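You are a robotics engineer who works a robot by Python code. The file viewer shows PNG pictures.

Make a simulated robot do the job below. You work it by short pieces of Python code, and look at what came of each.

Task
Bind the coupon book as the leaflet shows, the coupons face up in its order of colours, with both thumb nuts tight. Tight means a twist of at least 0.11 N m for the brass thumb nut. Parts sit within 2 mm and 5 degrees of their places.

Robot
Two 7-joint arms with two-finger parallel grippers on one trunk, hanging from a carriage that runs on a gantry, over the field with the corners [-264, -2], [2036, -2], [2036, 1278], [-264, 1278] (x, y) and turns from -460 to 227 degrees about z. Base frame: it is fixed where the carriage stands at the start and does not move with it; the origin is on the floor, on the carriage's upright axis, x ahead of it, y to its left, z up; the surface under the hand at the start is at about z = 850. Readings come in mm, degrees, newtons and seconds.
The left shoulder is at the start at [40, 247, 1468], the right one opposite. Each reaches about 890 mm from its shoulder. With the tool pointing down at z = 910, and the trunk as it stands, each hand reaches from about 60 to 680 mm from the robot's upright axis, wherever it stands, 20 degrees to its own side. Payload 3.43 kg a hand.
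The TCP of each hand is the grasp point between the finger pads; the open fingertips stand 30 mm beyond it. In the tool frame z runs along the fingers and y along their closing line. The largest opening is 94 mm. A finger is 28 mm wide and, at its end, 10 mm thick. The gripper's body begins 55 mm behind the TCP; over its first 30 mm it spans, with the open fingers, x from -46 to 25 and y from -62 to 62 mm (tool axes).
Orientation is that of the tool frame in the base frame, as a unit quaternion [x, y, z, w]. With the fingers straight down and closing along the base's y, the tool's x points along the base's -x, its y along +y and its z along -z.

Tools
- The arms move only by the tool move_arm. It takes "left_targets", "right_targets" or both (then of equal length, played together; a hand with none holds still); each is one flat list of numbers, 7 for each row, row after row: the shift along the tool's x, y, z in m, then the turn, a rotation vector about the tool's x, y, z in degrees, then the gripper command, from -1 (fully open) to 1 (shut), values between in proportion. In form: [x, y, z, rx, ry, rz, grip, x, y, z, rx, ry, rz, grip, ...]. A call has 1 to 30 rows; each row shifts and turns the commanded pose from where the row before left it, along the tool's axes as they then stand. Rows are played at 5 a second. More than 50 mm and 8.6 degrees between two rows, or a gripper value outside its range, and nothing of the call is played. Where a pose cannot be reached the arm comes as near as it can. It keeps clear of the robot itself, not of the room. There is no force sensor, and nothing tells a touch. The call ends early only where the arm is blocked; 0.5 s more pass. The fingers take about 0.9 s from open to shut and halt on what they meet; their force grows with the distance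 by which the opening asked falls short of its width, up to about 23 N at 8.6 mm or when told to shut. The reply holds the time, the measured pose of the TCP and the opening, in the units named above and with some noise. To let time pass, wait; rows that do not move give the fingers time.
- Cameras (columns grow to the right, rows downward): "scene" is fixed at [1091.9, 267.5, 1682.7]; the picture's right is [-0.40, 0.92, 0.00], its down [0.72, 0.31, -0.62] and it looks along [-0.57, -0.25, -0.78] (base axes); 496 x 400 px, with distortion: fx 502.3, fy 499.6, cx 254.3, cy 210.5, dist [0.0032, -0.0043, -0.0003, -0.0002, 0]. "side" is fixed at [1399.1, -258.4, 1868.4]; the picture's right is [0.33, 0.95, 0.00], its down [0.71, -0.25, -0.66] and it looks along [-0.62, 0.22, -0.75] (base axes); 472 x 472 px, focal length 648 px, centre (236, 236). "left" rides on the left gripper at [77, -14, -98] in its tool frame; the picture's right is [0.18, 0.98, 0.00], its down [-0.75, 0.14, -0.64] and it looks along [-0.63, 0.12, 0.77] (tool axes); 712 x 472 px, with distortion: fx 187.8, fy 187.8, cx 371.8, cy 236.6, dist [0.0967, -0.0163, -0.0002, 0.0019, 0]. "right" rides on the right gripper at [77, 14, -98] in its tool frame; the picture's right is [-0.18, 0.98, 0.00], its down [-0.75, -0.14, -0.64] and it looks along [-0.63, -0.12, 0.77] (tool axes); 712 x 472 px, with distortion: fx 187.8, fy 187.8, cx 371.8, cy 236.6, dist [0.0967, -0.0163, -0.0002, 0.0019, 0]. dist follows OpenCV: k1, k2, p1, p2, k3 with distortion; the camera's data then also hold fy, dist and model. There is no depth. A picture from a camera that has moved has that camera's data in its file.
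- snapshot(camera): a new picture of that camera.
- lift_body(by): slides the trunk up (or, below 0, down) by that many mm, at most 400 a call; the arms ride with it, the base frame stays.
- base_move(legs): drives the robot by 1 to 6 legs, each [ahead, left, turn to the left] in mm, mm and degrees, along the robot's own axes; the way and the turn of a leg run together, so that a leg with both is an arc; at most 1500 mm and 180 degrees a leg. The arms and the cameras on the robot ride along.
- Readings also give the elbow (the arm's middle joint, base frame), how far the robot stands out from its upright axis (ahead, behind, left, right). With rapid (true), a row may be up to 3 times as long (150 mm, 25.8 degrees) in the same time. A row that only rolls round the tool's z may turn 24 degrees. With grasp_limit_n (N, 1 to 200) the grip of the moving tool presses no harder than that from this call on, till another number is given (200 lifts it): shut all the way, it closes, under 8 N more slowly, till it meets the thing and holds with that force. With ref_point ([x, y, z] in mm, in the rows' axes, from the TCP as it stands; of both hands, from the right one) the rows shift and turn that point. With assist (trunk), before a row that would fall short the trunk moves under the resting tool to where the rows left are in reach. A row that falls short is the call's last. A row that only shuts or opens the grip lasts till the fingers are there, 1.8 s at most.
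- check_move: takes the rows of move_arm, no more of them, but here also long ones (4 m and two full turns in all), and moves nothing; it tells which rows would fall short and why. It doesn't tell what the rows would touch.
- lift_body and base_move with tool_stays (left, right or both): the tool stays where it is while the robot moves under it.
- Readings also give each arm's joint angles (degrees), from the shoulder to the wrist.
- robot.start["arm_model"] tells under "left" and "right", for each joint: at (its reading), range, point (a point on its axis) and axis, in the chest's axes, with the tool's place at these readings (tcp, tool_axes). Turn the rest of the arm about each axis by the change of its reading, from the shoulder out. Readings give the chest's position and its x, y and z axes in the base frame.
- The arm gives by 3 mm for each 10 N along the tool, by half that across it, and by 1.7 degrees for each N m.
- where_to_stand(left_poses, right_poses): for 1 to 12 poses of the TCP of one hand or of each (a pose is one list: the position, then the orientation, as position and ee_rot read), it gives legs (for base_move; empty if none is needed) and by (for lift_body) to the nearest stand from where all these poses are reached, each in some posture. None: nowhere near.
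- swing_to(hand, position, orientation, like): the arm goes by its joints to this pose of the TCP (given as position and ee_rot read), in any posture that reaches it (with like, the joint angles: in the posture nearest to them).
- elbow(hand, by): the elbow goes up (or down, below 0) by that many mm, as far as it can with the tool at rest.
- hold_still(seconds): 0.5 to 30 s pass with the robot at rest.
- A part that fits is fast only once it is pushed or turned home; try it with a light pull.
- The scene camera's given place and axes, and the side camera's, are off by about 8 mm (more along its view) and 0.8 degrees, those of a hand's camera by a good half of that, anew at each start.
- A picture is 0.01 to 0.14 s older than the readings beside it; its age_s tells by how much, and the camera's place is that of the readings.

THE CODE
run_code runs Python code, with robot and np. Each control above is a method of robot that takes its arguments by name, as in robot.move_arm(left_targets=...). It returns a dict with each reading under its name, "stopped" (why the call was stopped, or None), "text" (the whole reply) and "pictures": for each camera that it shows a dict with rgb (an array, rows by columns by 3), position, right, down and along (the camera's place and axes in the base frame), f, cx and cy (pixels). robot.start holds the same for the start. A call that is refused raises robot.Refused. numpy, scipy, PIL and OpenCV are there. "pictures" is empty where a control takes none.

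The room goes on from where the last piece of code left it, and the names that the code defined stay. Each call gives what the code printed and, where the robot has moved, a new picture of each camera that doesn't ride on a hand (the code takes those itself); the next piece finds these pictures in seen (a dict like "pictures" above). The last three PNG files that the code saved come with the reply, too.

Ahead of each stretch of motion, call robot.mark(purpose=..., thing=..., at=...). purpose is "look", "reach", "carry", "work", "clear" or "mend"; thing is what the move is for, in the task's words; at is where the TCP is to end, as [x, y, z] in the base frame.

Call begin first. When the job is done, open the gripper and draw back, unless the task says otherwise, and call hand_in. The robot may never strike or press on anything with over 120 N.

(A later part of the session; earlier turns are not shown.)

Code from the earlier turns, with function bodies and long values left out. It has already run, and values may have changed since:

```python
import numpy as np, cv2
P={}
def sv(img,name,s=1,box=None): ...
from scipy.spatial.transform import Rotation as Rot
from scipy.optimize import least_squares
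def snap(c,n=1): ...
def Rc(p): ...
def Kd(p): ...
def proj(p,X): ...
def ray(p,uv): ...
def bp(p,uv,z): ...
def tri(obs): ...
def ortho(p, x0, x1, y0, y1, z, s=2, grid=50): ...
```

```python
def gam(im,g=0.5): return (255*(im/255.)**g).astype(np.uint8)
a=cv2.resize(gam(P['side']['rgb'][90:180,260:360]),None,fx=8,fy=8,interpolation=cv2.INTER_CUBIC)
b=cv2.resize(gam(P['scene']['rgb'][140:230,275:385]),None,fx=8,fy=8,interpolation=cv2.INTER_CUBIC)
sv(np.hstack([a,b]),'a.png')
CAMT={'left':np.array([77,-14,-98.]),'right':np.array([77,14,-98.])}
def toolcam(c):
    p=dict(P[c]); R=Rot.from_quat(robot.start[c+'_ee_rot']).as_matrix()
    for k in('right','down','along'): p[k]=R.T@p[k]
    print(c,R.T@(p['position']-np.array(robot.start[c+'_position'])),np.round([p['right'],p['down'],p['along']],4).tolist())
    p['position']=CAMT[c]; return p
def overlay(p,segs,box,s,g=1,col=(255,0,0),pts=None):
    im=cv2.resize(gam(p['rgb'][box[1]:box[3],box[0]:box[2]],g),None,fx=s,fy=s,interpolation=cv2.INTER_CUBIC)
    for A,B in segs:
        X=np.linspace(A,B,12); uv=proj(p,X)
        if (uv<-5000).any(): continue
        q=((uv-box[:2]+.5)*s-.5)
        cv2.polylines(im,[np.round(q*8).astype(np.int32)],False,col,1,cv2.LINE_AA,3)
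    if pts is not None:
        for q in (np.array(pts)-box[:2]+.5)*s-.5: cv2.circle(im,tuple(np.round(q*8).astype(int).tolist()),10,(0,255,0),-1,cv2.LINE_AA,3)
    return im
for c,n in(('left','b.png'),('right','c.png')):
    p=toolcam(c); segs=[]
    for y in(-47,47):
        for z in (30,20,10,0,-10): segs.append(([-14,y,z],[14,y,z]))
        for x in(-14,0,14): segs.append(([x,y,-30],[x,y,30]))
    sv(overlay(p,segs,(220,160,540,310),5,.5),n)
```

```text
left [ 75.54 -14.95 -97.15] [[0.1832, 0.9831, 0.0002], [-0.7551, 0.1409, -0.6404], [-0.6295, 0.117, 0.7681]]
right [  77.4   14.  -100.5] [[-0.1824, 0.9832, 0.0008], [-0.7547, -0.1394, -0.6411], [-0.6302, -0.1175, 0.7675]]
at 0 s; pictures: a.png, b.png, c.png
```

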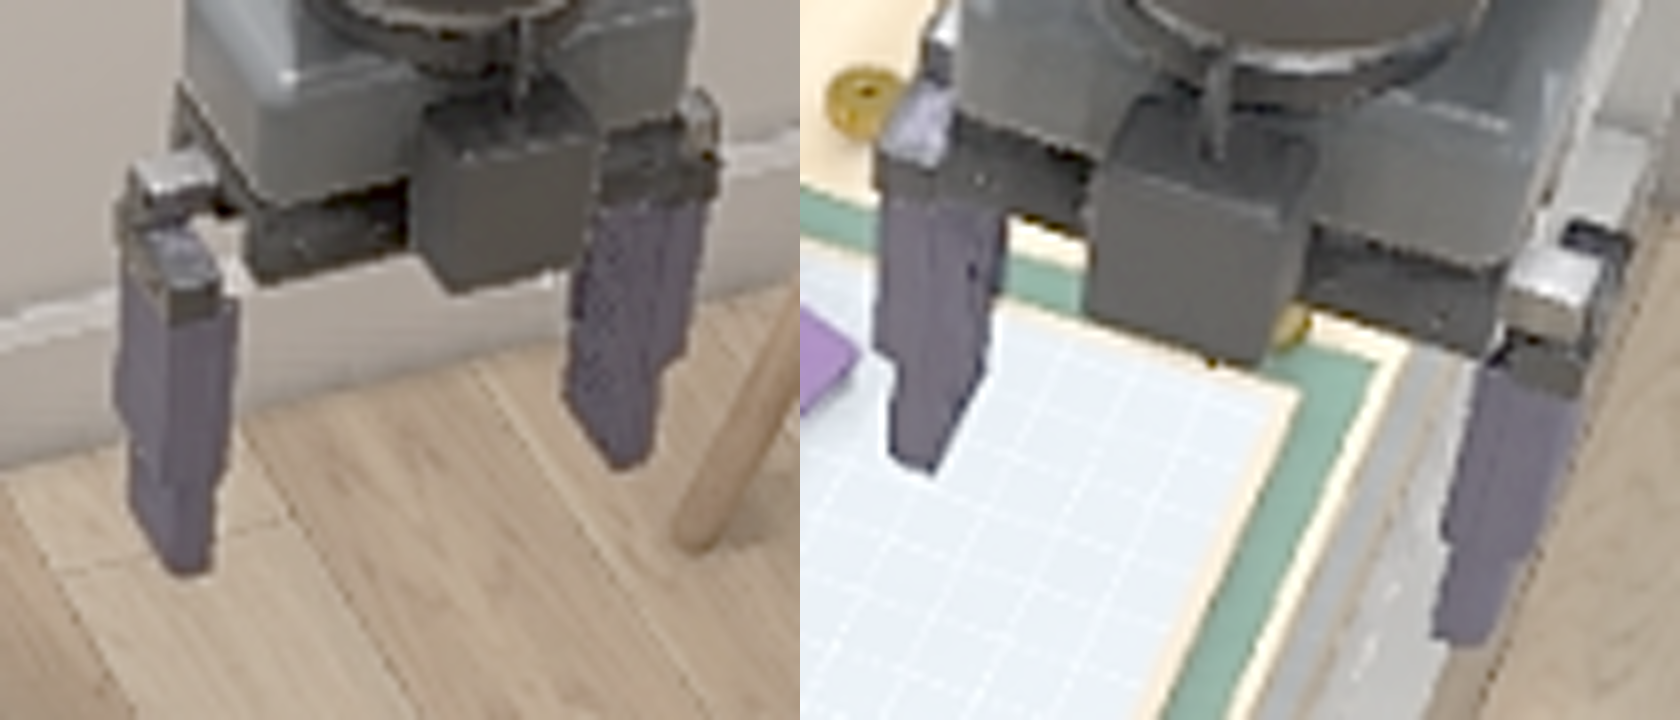

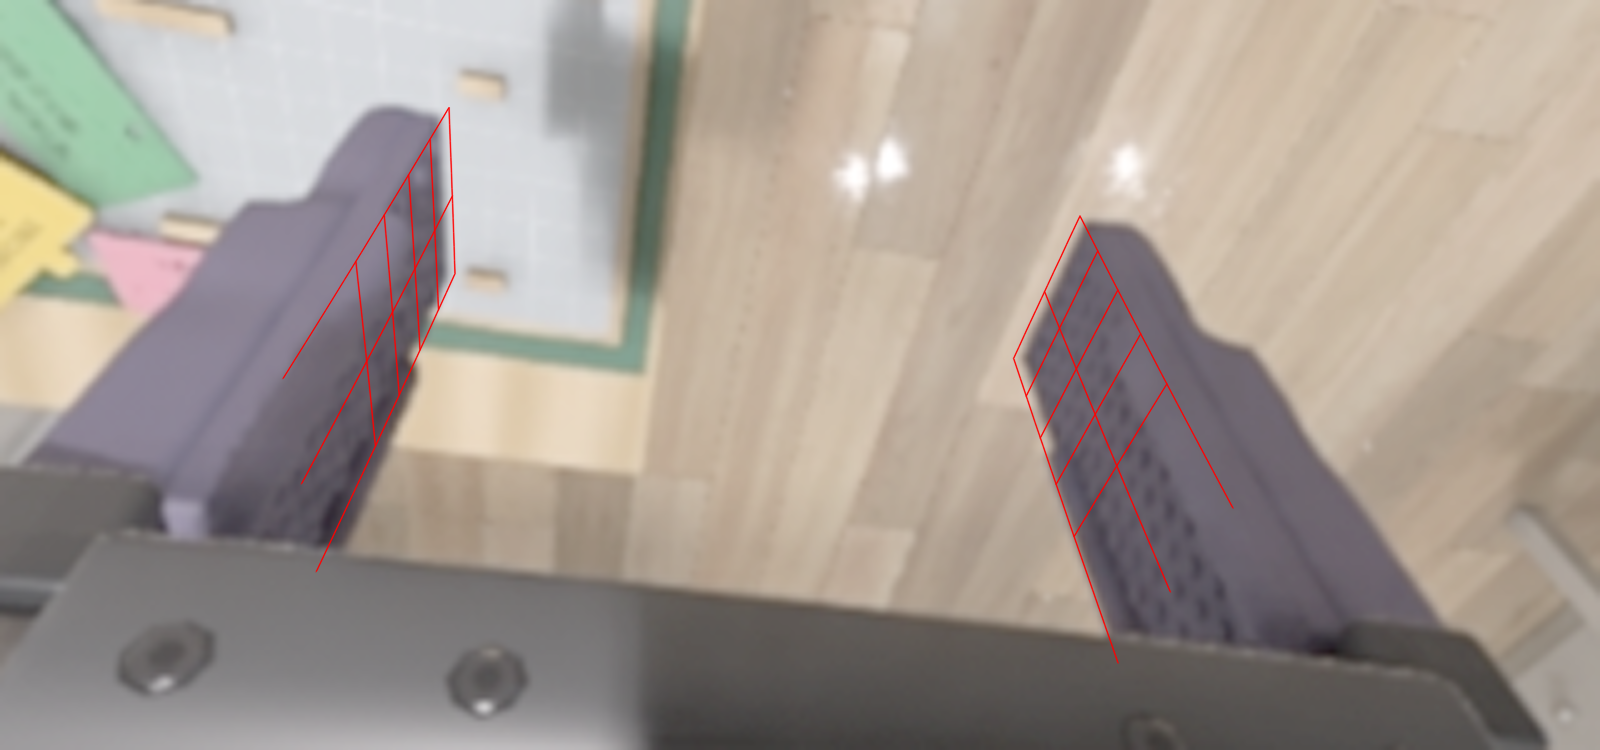

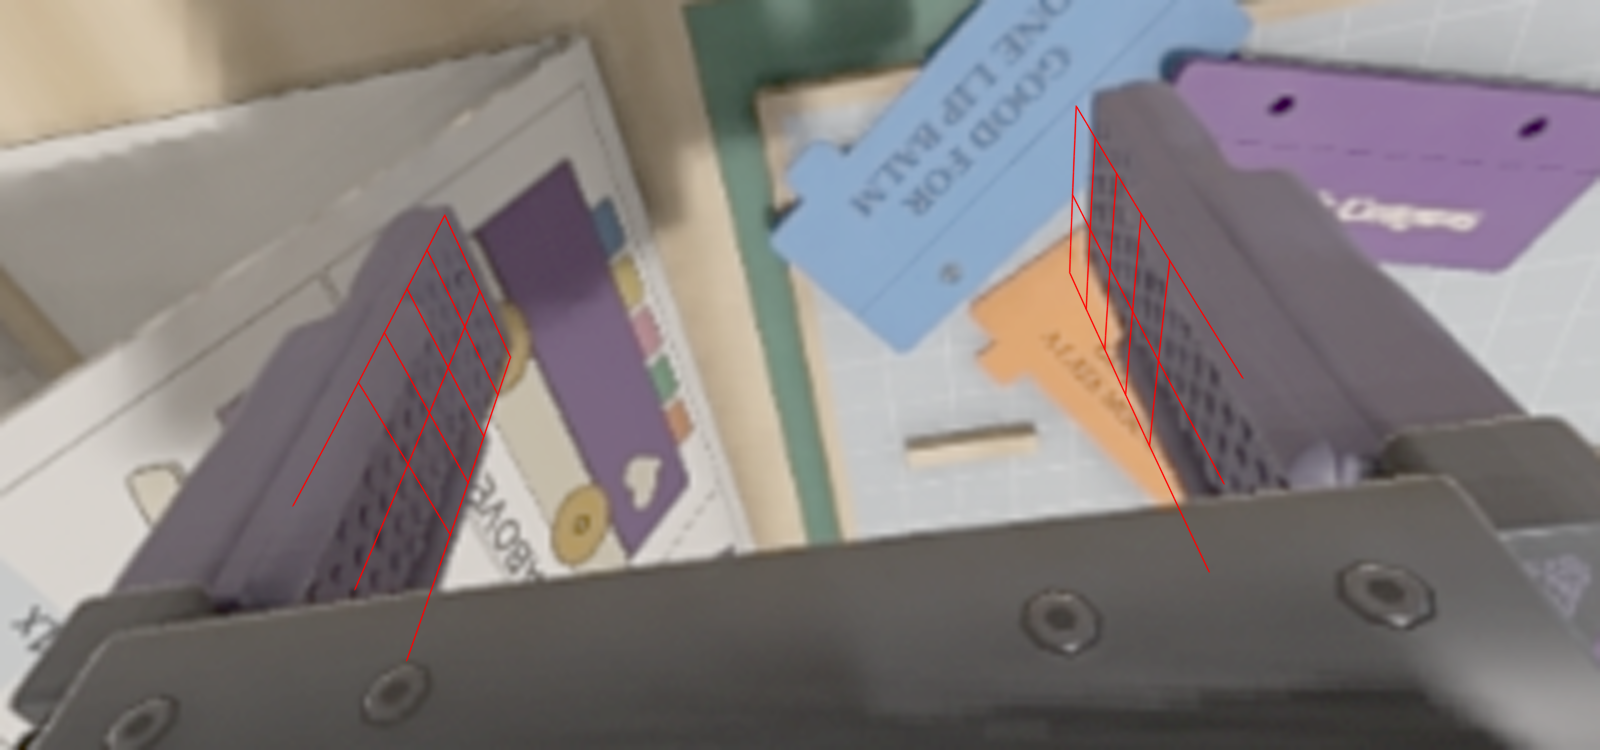

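```python
def o2p(c,q): return proj(P[c],np.array([280+q[0]/2.2,200-q[1]/2.2,860.]))
def r2p(q): return (np.array(q)+.5)/4-.5+[340,50]
D={'bc1':((571,173),(585,248),(590,222),None),'bc2':((836,175),(848,245),(853,220),None),'bc3':((835,293),(851,363),(853,340),None),'bc4':((569,290),(586,367),(590,340),None),
's1':((635,705),(653,771),(673,764),None),'s2':((775,684),(792,748),(815,740),None),
'g1':((918,630),(934,693),(958,682),None),'g2':((1049,565),(1067,632),(1081,613),None),
'y1':((1108,734),(1125,790),(1161,790),None),'y2':((1218,817),(1241,884),(1254,866),None),
'k1':((1266,426),(1286,495),None,None),'k2':((1262,564),(1284,635),None,None),
'o1':((336,610),(356,687),None,None),'o2':((442,537),(458,606),None,None),
'mTL':((140,77),(161,175),None,None),'mBL':((140,852),(169,950),None,(68,445)),'mBR':((1287,857),(1315,938),None,None),'mTR':(None,(1307,159),(1280,128),None),
'bTL':((181,115),(197,199),None,(1440,252)),'bTR':((1231,120),(1246,187),(1242,158),None),
'p1':((249,431),(269,502),None,(746,541)),'p2':((199,567),(219,636),None,(545,524)),'bl':((269,743),(289,812),None,(281,659)),
'n1':((49,441),(66,527),None,(836,138)),'n2':(None,(138,234),None,(1451,163)),
'blA':((110,632),(138,724),None,(409,334)),'blB':((314,785),(334,848),None,(243,722)),'blC':((243,850),(264,924),None,(138,634)),
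'post1':((592,287),(595,327),(656,335),None),'post2':((738,286),(738,325),(807,334),None)}
cams=['scene','side','left','right']
OBS={k:[(c,(r2p(q) if c=='right' else o2p(c,q))) for c,q in zip(cams,v) if q] for k,v in D.items()}
def adj(p,d):
    q=dict(p); R=Rot.from_rotvec(np.radians(d[3:6])).as_matrix(); q['position']=p['position']+d[:3]
    for k in('right','down','along'): q[k]=R@p[k]
    return q
keys=list(OBS); X0=np.array([tri([(P[c],uv) for c,uv in OBS[k]])[0] for k in keys])
def res(v):
    C={c:adj(P[c],v[6*i:6*i+6]) for i,c in enumerate(cams)}; X=v[24:].reshape(-1,3); r=[]
    for k,x in zip(keys,X):
        for c,uv in OBS[k]: r+=list((proj(C[c],x)-uv)/.4)
    for i,s in enumerate((1,1,.45,.45)): r+=list(v[6*i:6*i+3]/(7*s))+list(v[6*i+3:6*i+6]/(.6*s))
    r.append((X[keys.index('mBL'),2]-851)/2);r.append((X[keys.index('mTR'),2]-851)/2)
    return np.array(r)
s=least_squares(res,np.r_[np.zeros(24),X0.ravel()],loss='soft_l1')
print(s.x[:24].reshape(4,6),np.std(s.fun))
for k,x in zip(keys,s.x[24:].reshape(-1,3)): print(k,x)
CADJ={c:s.x[6*i:6*i+6] for i,c in enumerate(cams)}
C0={c:adj(P[c],CADJ[c]) for c in cams}
print('leaflet top corner',tri([(C0['scene'],(115,27)),(C0['side'],(0,140))]), bp(C0['scene'],(95.5,277),850),bp(C0['scene'],(193,138),850))
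q=[0,1,0,0]
print(robot.where_to_stand(left_poses=[[830,-150,890]+q,[600,70,890]+q],right_poses=[[390,-150,890]+q,[600,70,890]+q]))
```

```text
[[-0.17 -8.24  6.35 -0.35 -0.38  0.68]
 [ 0.59 10.34 -2.35 -0.05  0.22 -0.32]
 [-2.16  1.03  0.75  0.13  0.03 -0.18]
 [ 2.01 -1.14 -0.   -0.04 -0.   -0.06]] 0.3782548332127198
bc1 [545.64 101.14 862.01]
bc2 [665.12 101.58 861.24]
bc3 [665.11  47.47 860.73]
bc4 [545.44  47.61 861.78]
s1 [ 581.59 -137.62  870.23]
s2 [ 644.5  -127.47  869.99]
g1 [ 708.29 -102.79  869.03]
g2 [765.48 -74.84 864.53]
y1 [ 795.85 -147.74  872.43]
y2 [ 843.29 -189.38  863.8 ]
k1 [861.67 -12.29 858.18]
k2 [860.36 -75.94 857.97]
o1 [442.58 -98.04 864.68]
o2 [493.64 -62.52 869.46]
mTL [337.46 140.94 847.66]
mBL [ 342.35 -216.42  850.9 ]
mBR [ 871.67 -213.7   853.5 ]
mTR [868.2  143.19 850.6 ]
bTL [365.81 125.49 858.88]
bTR [844.15 128.24 857.93]
p1 [407.27 -14.9  869.47]
p2 [387.37 -75.39 872.34]
bl [ 420.45 -155.64  873.51]
n1 [309.44 -24.1  861.89]
n2 [343.72 108.   863.52]
blA [ 331.09 -113.4   853.61]
blB [ 443.55 -171.77  876.96]
blC [ 404.11 -205.05  868.47]
post1 [573.13  56.65 889.25]
post2 [636.58  57.09 888.95]
leaflet top corner (array([ 409.9 , -349.16, 1135.34]), [array([-1.5, 10.5]), array([ -3.3, -11. ])]) [ 761.94 -231.33  850.  ] [ 343.13 -243.82  850.  ]
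{'stopped': None, 'text': 'legs: [[449.9, 0.0, 0.0], [0.0, 0.0, -15.0]]\nby: -100.0', 'legs': [[449.9, 0.0, 0.0], [0.0, 0.0, -15.0]], 'by': -100.0, 'pictures': {}}
at 0 s; pictures: scene, side
```

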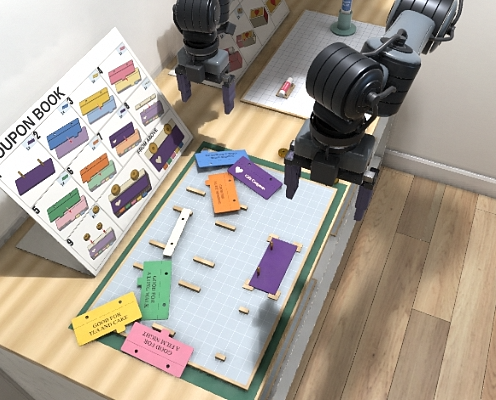

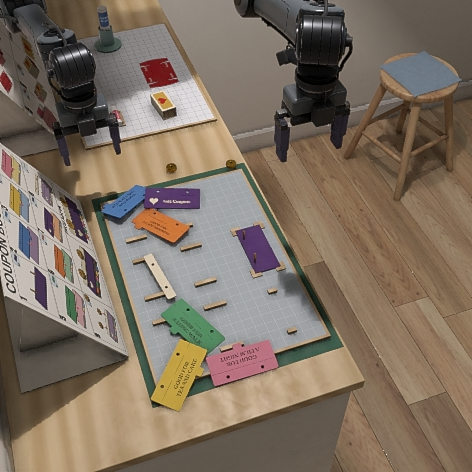

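```python
LOG=[]
def show(r):
    for k in('stopped','time','left_position','left_ee_rot','left_grip_width','left_joint angles','right_position','right_ee_rot','right_grip_width','right_joint angles','robot x, y, heading','chest position','trunk travel left (down, up)'): print(k,r.get(k))
for c in('left','right'): P[c]['r']=robot.start; P[c]['hand']=c
PICS=[P['left'],P['right']]
robot.mark(purpose='reach',thing='blue coupon',at=[410,39,1000])
r=robot.base_move(legs=[[176.7,773.6,-90]]); LOG.append(r); LAST=r
print(r['text'])
def hs(c,n=4):
    p=snap(c,n); p['r']={k:v for k,v in LAST.items() if k!='pictures'}; p['hand']=c; PICS.append(p); return p
pl=hs('left'); pr=hs('right')
print(pl['position'],pr['position'])
sv(pl['rgb'],'l.png',2); sv(pr['rgb'],'r.png',2)
```

```text
time: 4.4
left_position: [788.0, -219.6, 1140.8]
left_ee_rot: [0.696, 0.718, 0.0, 0.001]
left_grip_width: 93.9
left_joint angles: [40.4, -9.0, 3.4, 70.0, -24.5, -112.2, 26.1]
left_elbow: [816.5, 124.3, 1231.2]
right_position: [427.3, 50.0, 998.6]
right_ee_rot: [0.696, 0.718, 0.0, 0.001]
right_grip_width: 94.0
right_joint angles: [-14.0, 2.4, -9.4, 118.4, -0.1, -104.2, 9.8]
right_elbow: [356.5, 400.5, 1133.7]
trunk travel left (down, up): [-781.0, 0.0]
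robot x, y, heading: [610.0, 397.9, -87.9]
stands out: [674.0, 94.0, 312.0, 312.0]
chest position: [609.9, 397.5, 1467.6]
chest axes: [[0.0318, -0.9995, 0.0001], [0.9995, 0.0318, -0.0001], [0.0001, 0.0001, 1.0]]
cut short: leg 1
[ 774.8 -141.5 1239.3] [ 440.1  129.6 1098.4]
at 4 s; pictures: scene, side, l.png, r.png
```

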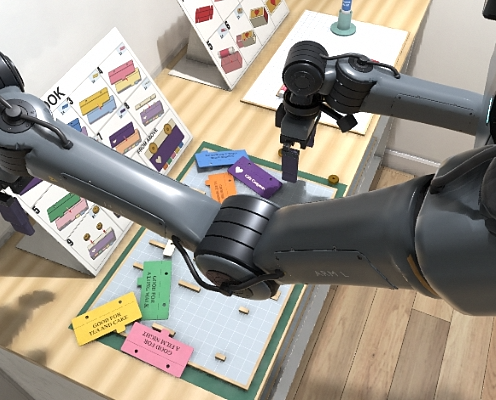

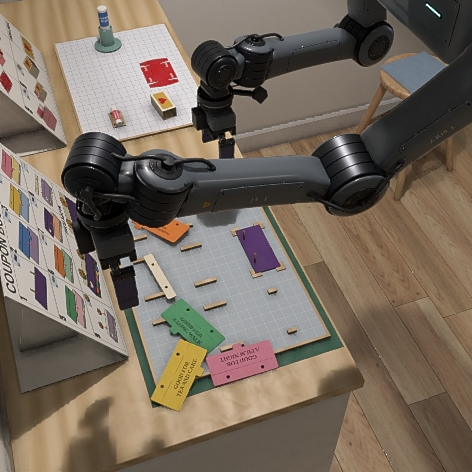

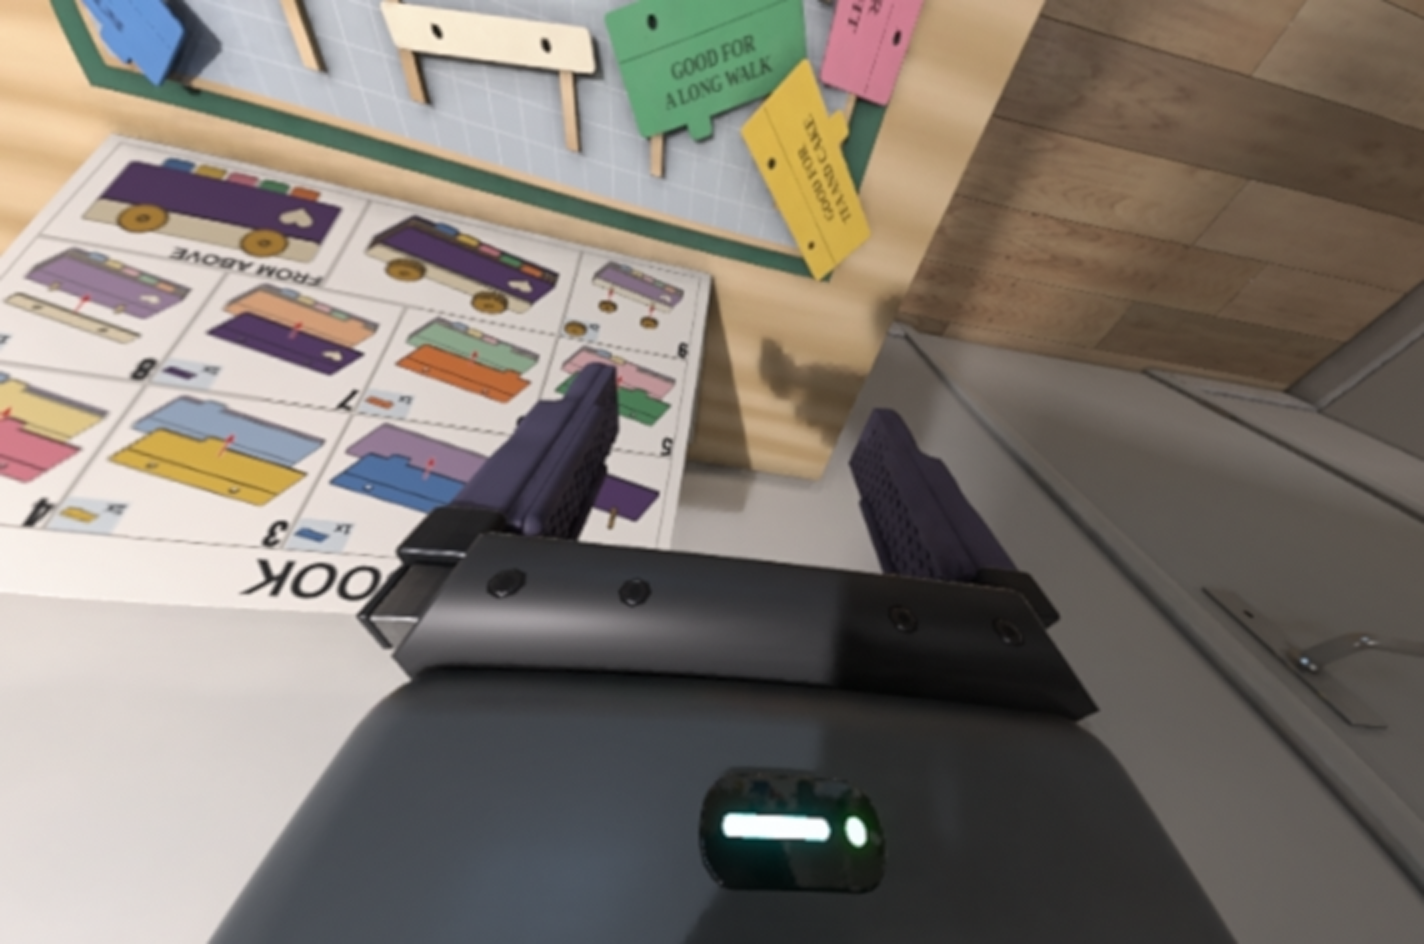

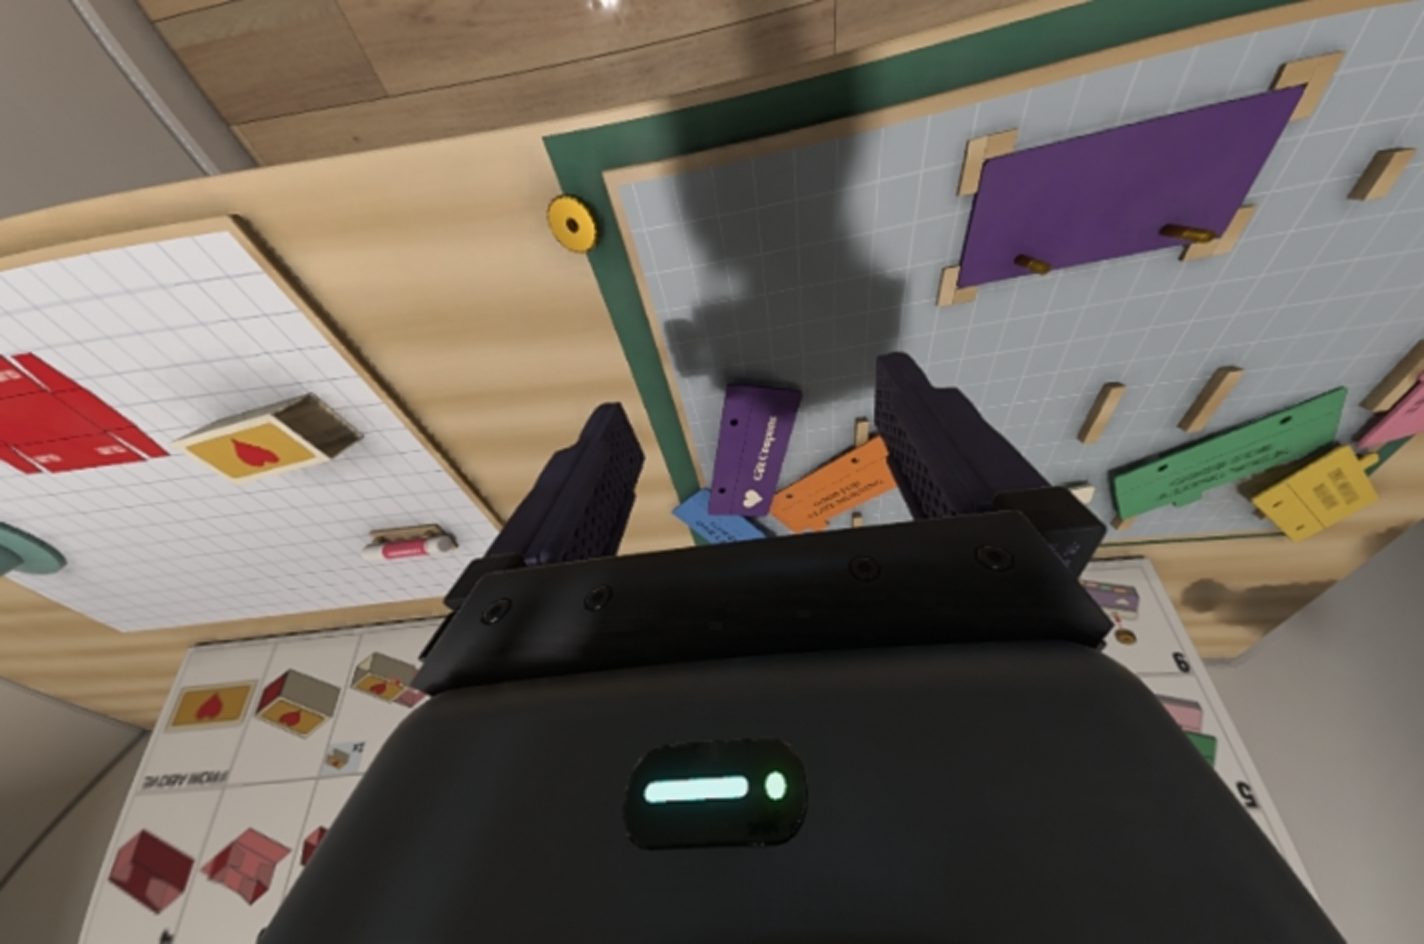

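```python
print(LAST['stopped'])
def enh(im):
    g=cv2.cvtColor(im,cv2.COLOR_RGB2GRAY).astype(np.float32); h=g-cv2.GaussianBlur(g,(0,0),5)
    return np.clip(im.astype(np.float32)+np.clip(h,-8,8)[...,None]*3,0,255).astype(np.uint8)
sv(enh(ortho(pr,300,900,-240,160,858,2.6)),'a.png')
sv(enh(ortho(pl,300,900,-240,160,858,2.6)),'b.png')
sv(enh(ortho(C0['side'],300,900,-240,160,858,2.6)),'c.png')
```

```text
None
at 4 s; pictures: a.png, b.png, c.png
```

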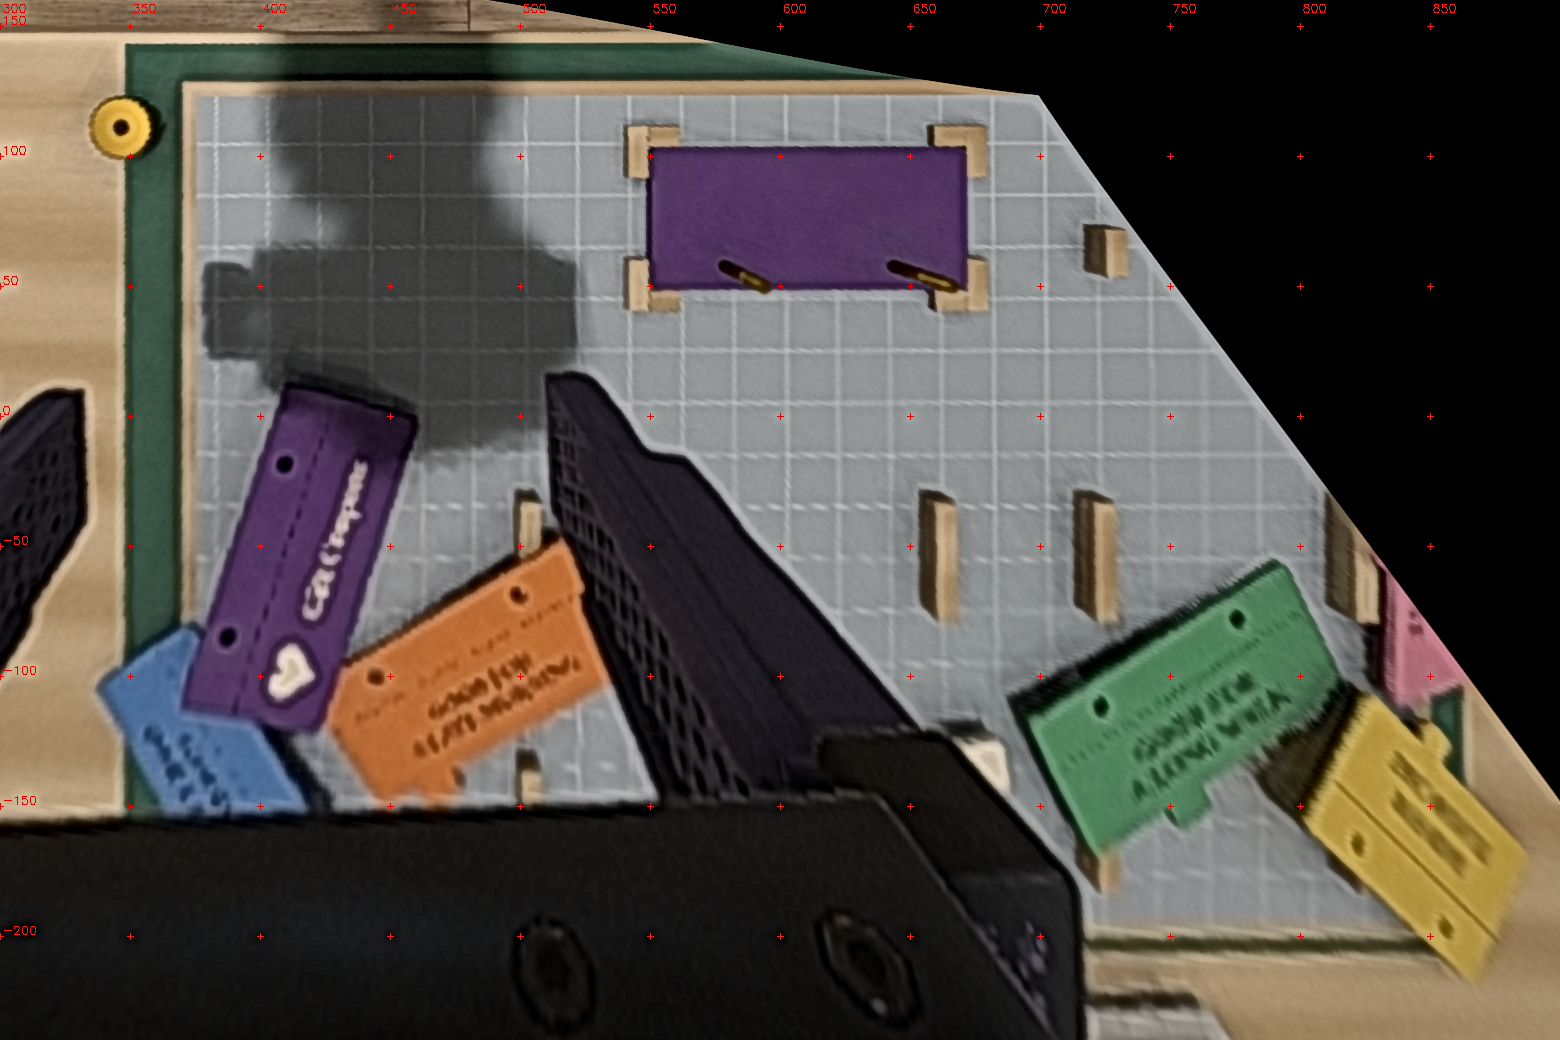

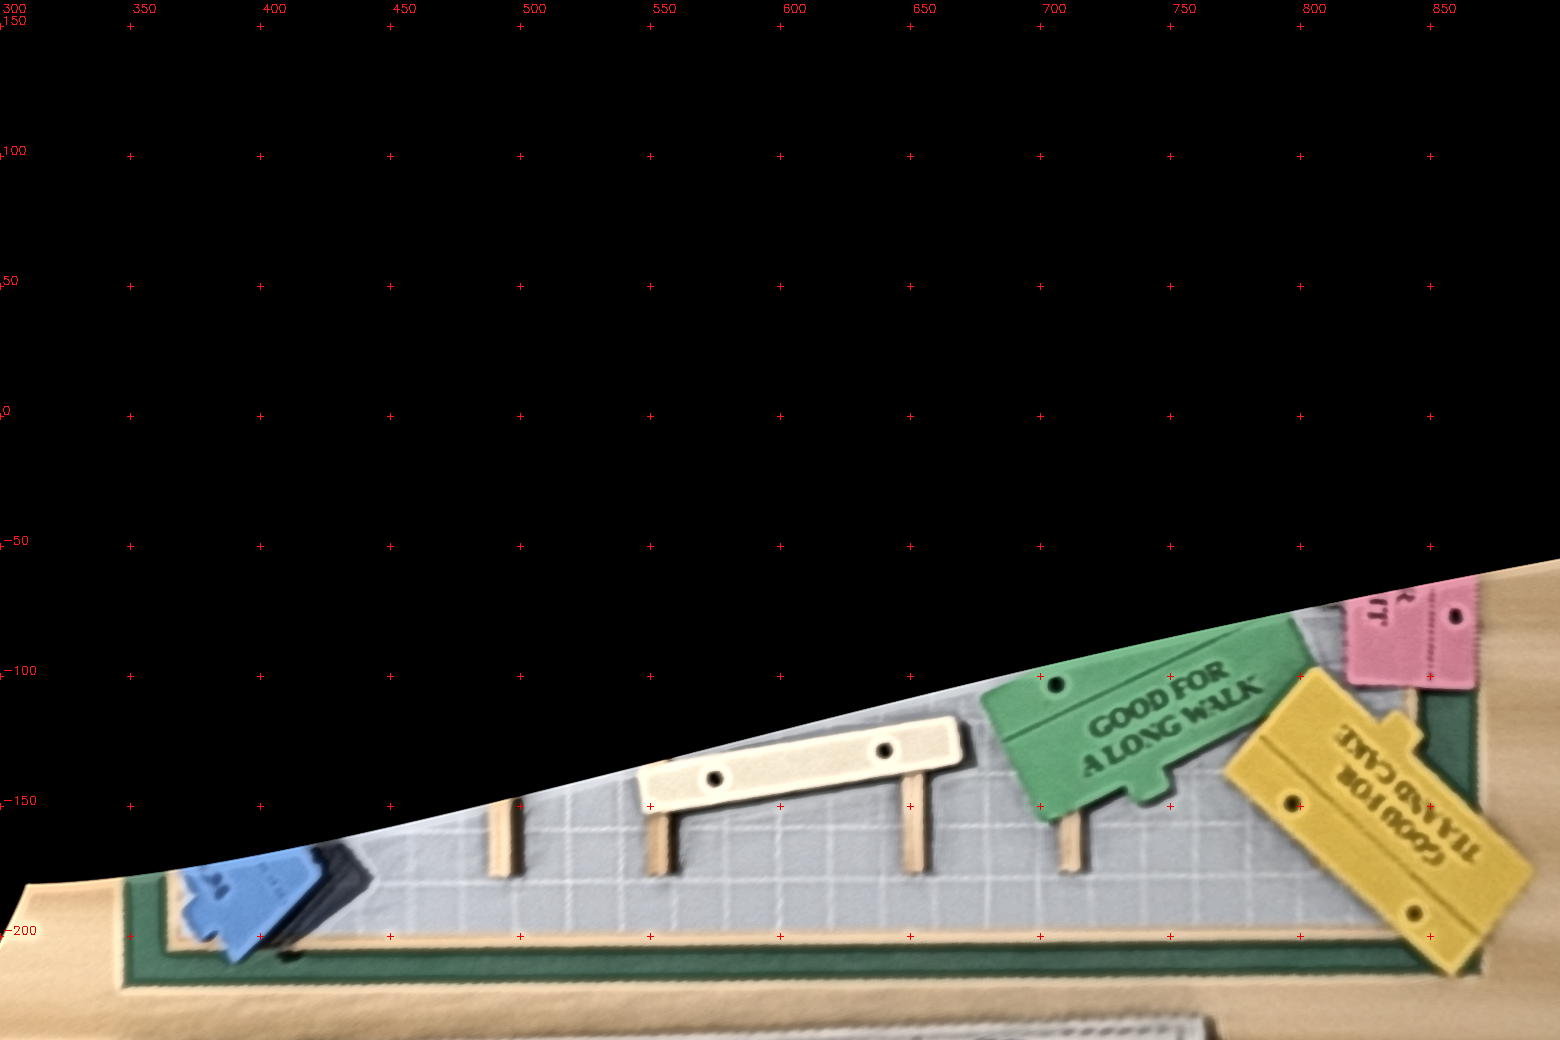

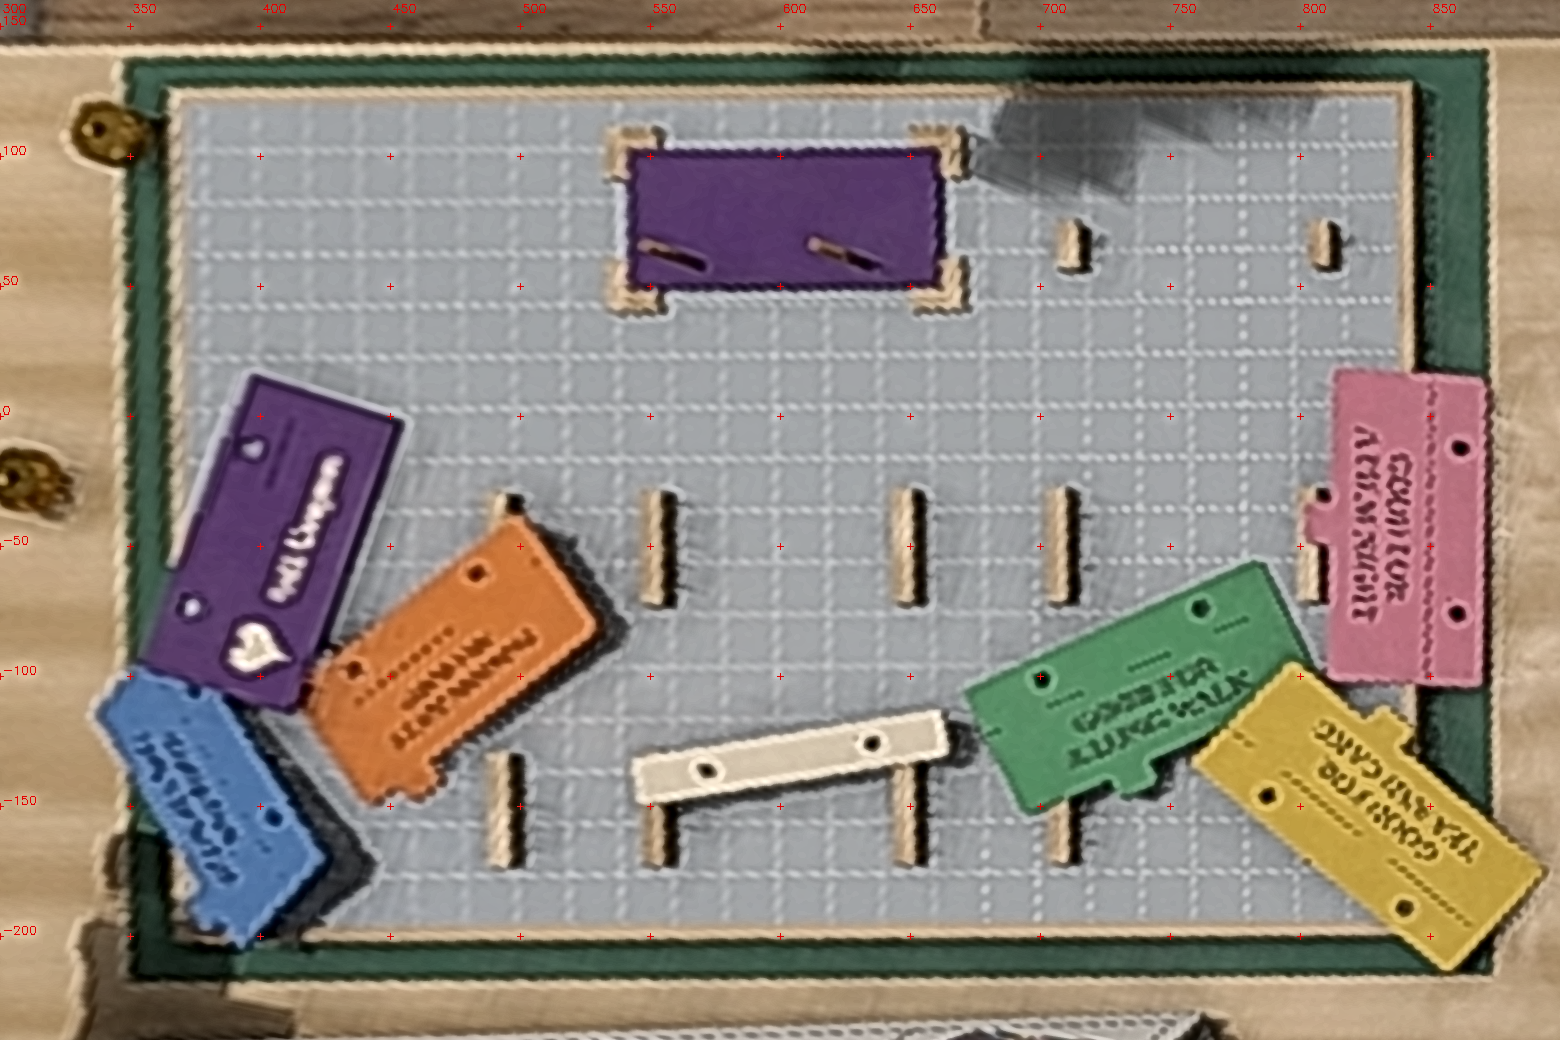

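```python
from scipy.ndimage import map_coordinates, gaussian_filter1d
ZB=858.
def T(R,t):
    M=np.eye(4); M[:3,:3]=R; M[:3,3]=t; return M
def Tv(v): return T(Rot.from_rotvec(np.radians(v[3:6])).as_matrix(),v[:3])
def vT(M): return np.r_[M[:3,3],np.degrees(Rot.from_matrix(M[:3,:3]).as_rotvec())]
inv=np.linalg.inv
def ap(M,X): return np.asarray(X,float)@M[:3,:3].T+M[:3,3]
def camT(p): return T(Rc(p).T,p['position'])
def withT(p,M):
    q=dict(p); q['position']=M[:3,3].copy(); q['right'],q['down'],q['along']=M[:3,0].copy(),M[:3,1].copy(),M[:3,2].copy(); return q
def readT(r,h): return T(Rot.from_quat(r[h+'_ee_rot']).as_matrix(),r[h+'_position'])
def nomX(h):
    s=1 if h=='left' else -1
    R=np.array([[.1826*s,.9832,0],[-.7548,.1402*s,-.6408],[-.6300,.1170*s,.7677]]); u,_,vt=np.linalg.svd(R)
    return T((u@vt).T,CAMT[h])
def gridpts():
    X=[];D=[]
    for x in np.arange(379,840,20.):
        for y in np.arange(-197,122,20.):
            for o in(5,10,15):
                if -194<y+o<119: X.append([x,y+o,ZB]);D.append([0,1,0])
    for y in np.arange(-177,110,20.):
        for x in np.arange(359,840,20.):
            for o in(5,10,15):
                if 375<x+o<836: X.append([x+o,y,ZB]);D.append([1,0,0])
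    return np.array(X,float),np.array(D,float)
GX,GD=gridpts()
def profiles(p,X,D,half,step=.25,tang=(-1,0,1),tl=1.):
    uv=proj(p,X); t=proj(p,X+D*.5)-uv; sc=np.linalg.norm(t,axis=1)*2+1e-9; t=t/(sc[:,None]/2); n=np.c_[-t[:,1],t[:,0]]
    s=np.arange(-half,half+1e-6,step); H,W=p['rgb'].shape[:2]
    ok=(uv[:,0]>half+2)&(uv[:,0]<W-half-3)&(uv[:,1]>half+2)&(uv[:,1]<H-half-3)
    im=p['rgb'].astype(np.float32); pr=0
    for k in tang:
        q=(uv[:,None]+n[:,None]*s[None,:,None]+t[:,None]*k*tl).astype(np.float32)
        pr=pr+cv2.remap(im,q[...,0],q[...,1],cv2.INTER_CUBIC)
    return uv,n,s,pr/len(tang),ok,sc
def peak(f,s,lim):
    m=np.abs(s)[None,:]<=np.broadcast_to(lim,(len(f),))[:,None]; g=np.where(m,f,-1e9); i=np.clip(g.argmax(1),1,len(s)-2); a=np.arange(len(f))
    y0,y1,y2=f[a,i-1],f[a,i],f[a,i+1]; good=(y1>=y0)&(y1>=y2)
    d=np.clip(.5*(y0-y2)/(y0-2*y1+y2-1e-9),-1,1); return s[i]+d*(s[1]-s[0]),y1,i,good
def gridmeas(p,rng):
    uv,n,s,pr,ok,sc=profiles(p,GX,GD,rng+5)
    side=np.cross(GD,[0,0,1]); sp=np.abs(((proj(p,GX+side)-uv)*n).sum(1))*20
    g=np.log(pr.mean(2)+8); f=-gaussian_filter1d(g,1.0/.25,axis=1,order=2,mode='nearest')*16
    o,v,i,good=peak(f,s,np.minimum(rng,sp*.45)); a=np.arange(len(o))
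    A=pr[a,np.clip(i-12,0,len(s)-1)];B=pr[a,np.clip(i+12,0,len(s)-1)];M=pr[a,i]
    def grey(c): return (c.max(1)-c.min(1)<.2*c.max(1)+2)&(c[:,2]>c[:,0]*.97-1)&(c.mean(1)>38)
    ok&=good&grey(A)&grey(B)&(np.abs(np.log((A.mean(1)+8)/(B.mean(1)+8)))<.06)&(v>.008)&(v<.15)&(sp>6)&(M.mean(1)>np.maximum(A.mean(1),B.mean(1))+1)
    if 'mask' in p: ok&=p['mask'][np.clip(uv[:,1],0,p['mask'].shape[0]-1).astype(int),np.clip(uv[:,0],0,p['mask'].shape[1]-1).astype(int)]
    return GX[ok],(uv+n*o[:,None])[ok],n[ok]
def handmask(h):
    m=np.ones((472,712),np.uint8)
    poly={'left':[(0,472),(95,472),(176,310),(225,245),(490,275),(535,300),(560,360),(625,472)],'right':[(120,472),(205,340),(220,285),(480,243),(555,250),(562,320),(680,472)]}[h]
    cv2.fillPoly(m,[np.array(poly,np.int32)],0); return m.astype(bool)
HM={h:handmask(h) for h in('left','right')}
def locate(p,M0,rngs=(5,3,2,1.2,1.2),prior=(6,1.),verbose=True):
    M=M0.copy()
    if 'hand' in p: p['mask']=HM[p['hand']]
    for rng in rngs:
        X,uv,n=gridmeas(withT(p,M),rng)
        def f(v):
            N=M@Tv(v); e=vT(inv(M0)@N)
            return np.r_[((proj(withT(p,N),X)-uv)*n).sum(1)/.25,e[:3]/prior[0],e[3:]/prior[1]]
        s=least_squares(f,np.zeros(6),loss='cauchy',f_scale=max(1,rng/1.2)); M=M@Tv(s.x)
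    cov=inv(s.jac.T@s.jac); p['Tb']=M; p['cov']=cov; p['gm']=(X,uv,n)
    if verbose: print('n',len(X),'med px',np.round(np.median(np.abs(s.fun[:-6]))*.25,3),'shift',M[:3,3]-M0[:3,3],vT(inv(M0)@M)[3:],'sd',np.sqrt(np.diag(cov)))
    return M
def B(p): return withT(p,p['Tb'])
for c in('scene','side'): locate(P[c],camT(C0[c]),rngs=(2,1.5,1.2,1.2))
for p,c in zip(PICS[:2],('left','right')): locate(p,camT(C0[c]),rngs=(3,2,1.2,1.2))
for p,d in zip(PICS[2:],([0,1,0],[-3,-1.5,0])):
    M=camT(p); M[:3,3]+=d; locate(p,M)
def showgrid(p,name):
    sv(overlay(B(p),[],(0,0,712,330),2,pts=p['gm'][1]),name)
showgrid(PICS[3],'a.png');showgrid(PICS[2],'b.png')
sv(enh(ortho(B(PICS[3]),300,900,-240,160,861,2.6)),'c.png')
```

```text
n 982 med px 0.076 shift [1.74 0.45 0.87] [0.02 0.03 0.24] sd [0.58 0.79 0.29 0.04 0.03 0.02]
n 966 med px 0.069 shift [-1.75 -7.67  4.53] [-0.14  0.34  0.18] sd [0.76 0.69 0.39 0.03 0.03 0.02]
code9:46: RuntimeWarning: invalid value encountered in log
  g=np.log(pr.mean(2)+8); f=-gaussian_filter1d(g,1.0/.25,axis=1,order=2,mode='nearest')*16
code9:50: RuntimeWarning: invalid value encountered in log
  ok&=good&grey(A)&grey(B)&(np.abs(np.log((A.mean(1)+8)/(B.mean(1)+8)))<.06)&(v>.008)&(v<.15)&(sp>6)&(M.mean(1)>np.maximum(A.mean(1),B.mean(1))+1)
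n 581 med px 0.096 shift [ 1.35 -0.83  1.34] [ 0.05 -0.05  0.47] sd [0.26 0.4  0.25 0.05 0.03 0.03]
n 282 med px 0.08 shift [-1.38  1.52  0.33] [ 0.01 -0.28  0.01] sd [0.31 0.4  0.41 0.06 0.06 0.04]
n 164 med px 0.096 shift [-3.54 -3.13  0.51] [0.15 0.09 0.71] sd [0.83 1.97 1.52 0.36 0.11 0.09]
n 592 med px 0.096 shift [ 1.03 -1.31  2.32] [ 0.25 -0.38 -0.13] sd [0.11 0.15 0.14 0.03 0.02 0.01]
at 4 s; pictures: a.png, b.png, c.png
```

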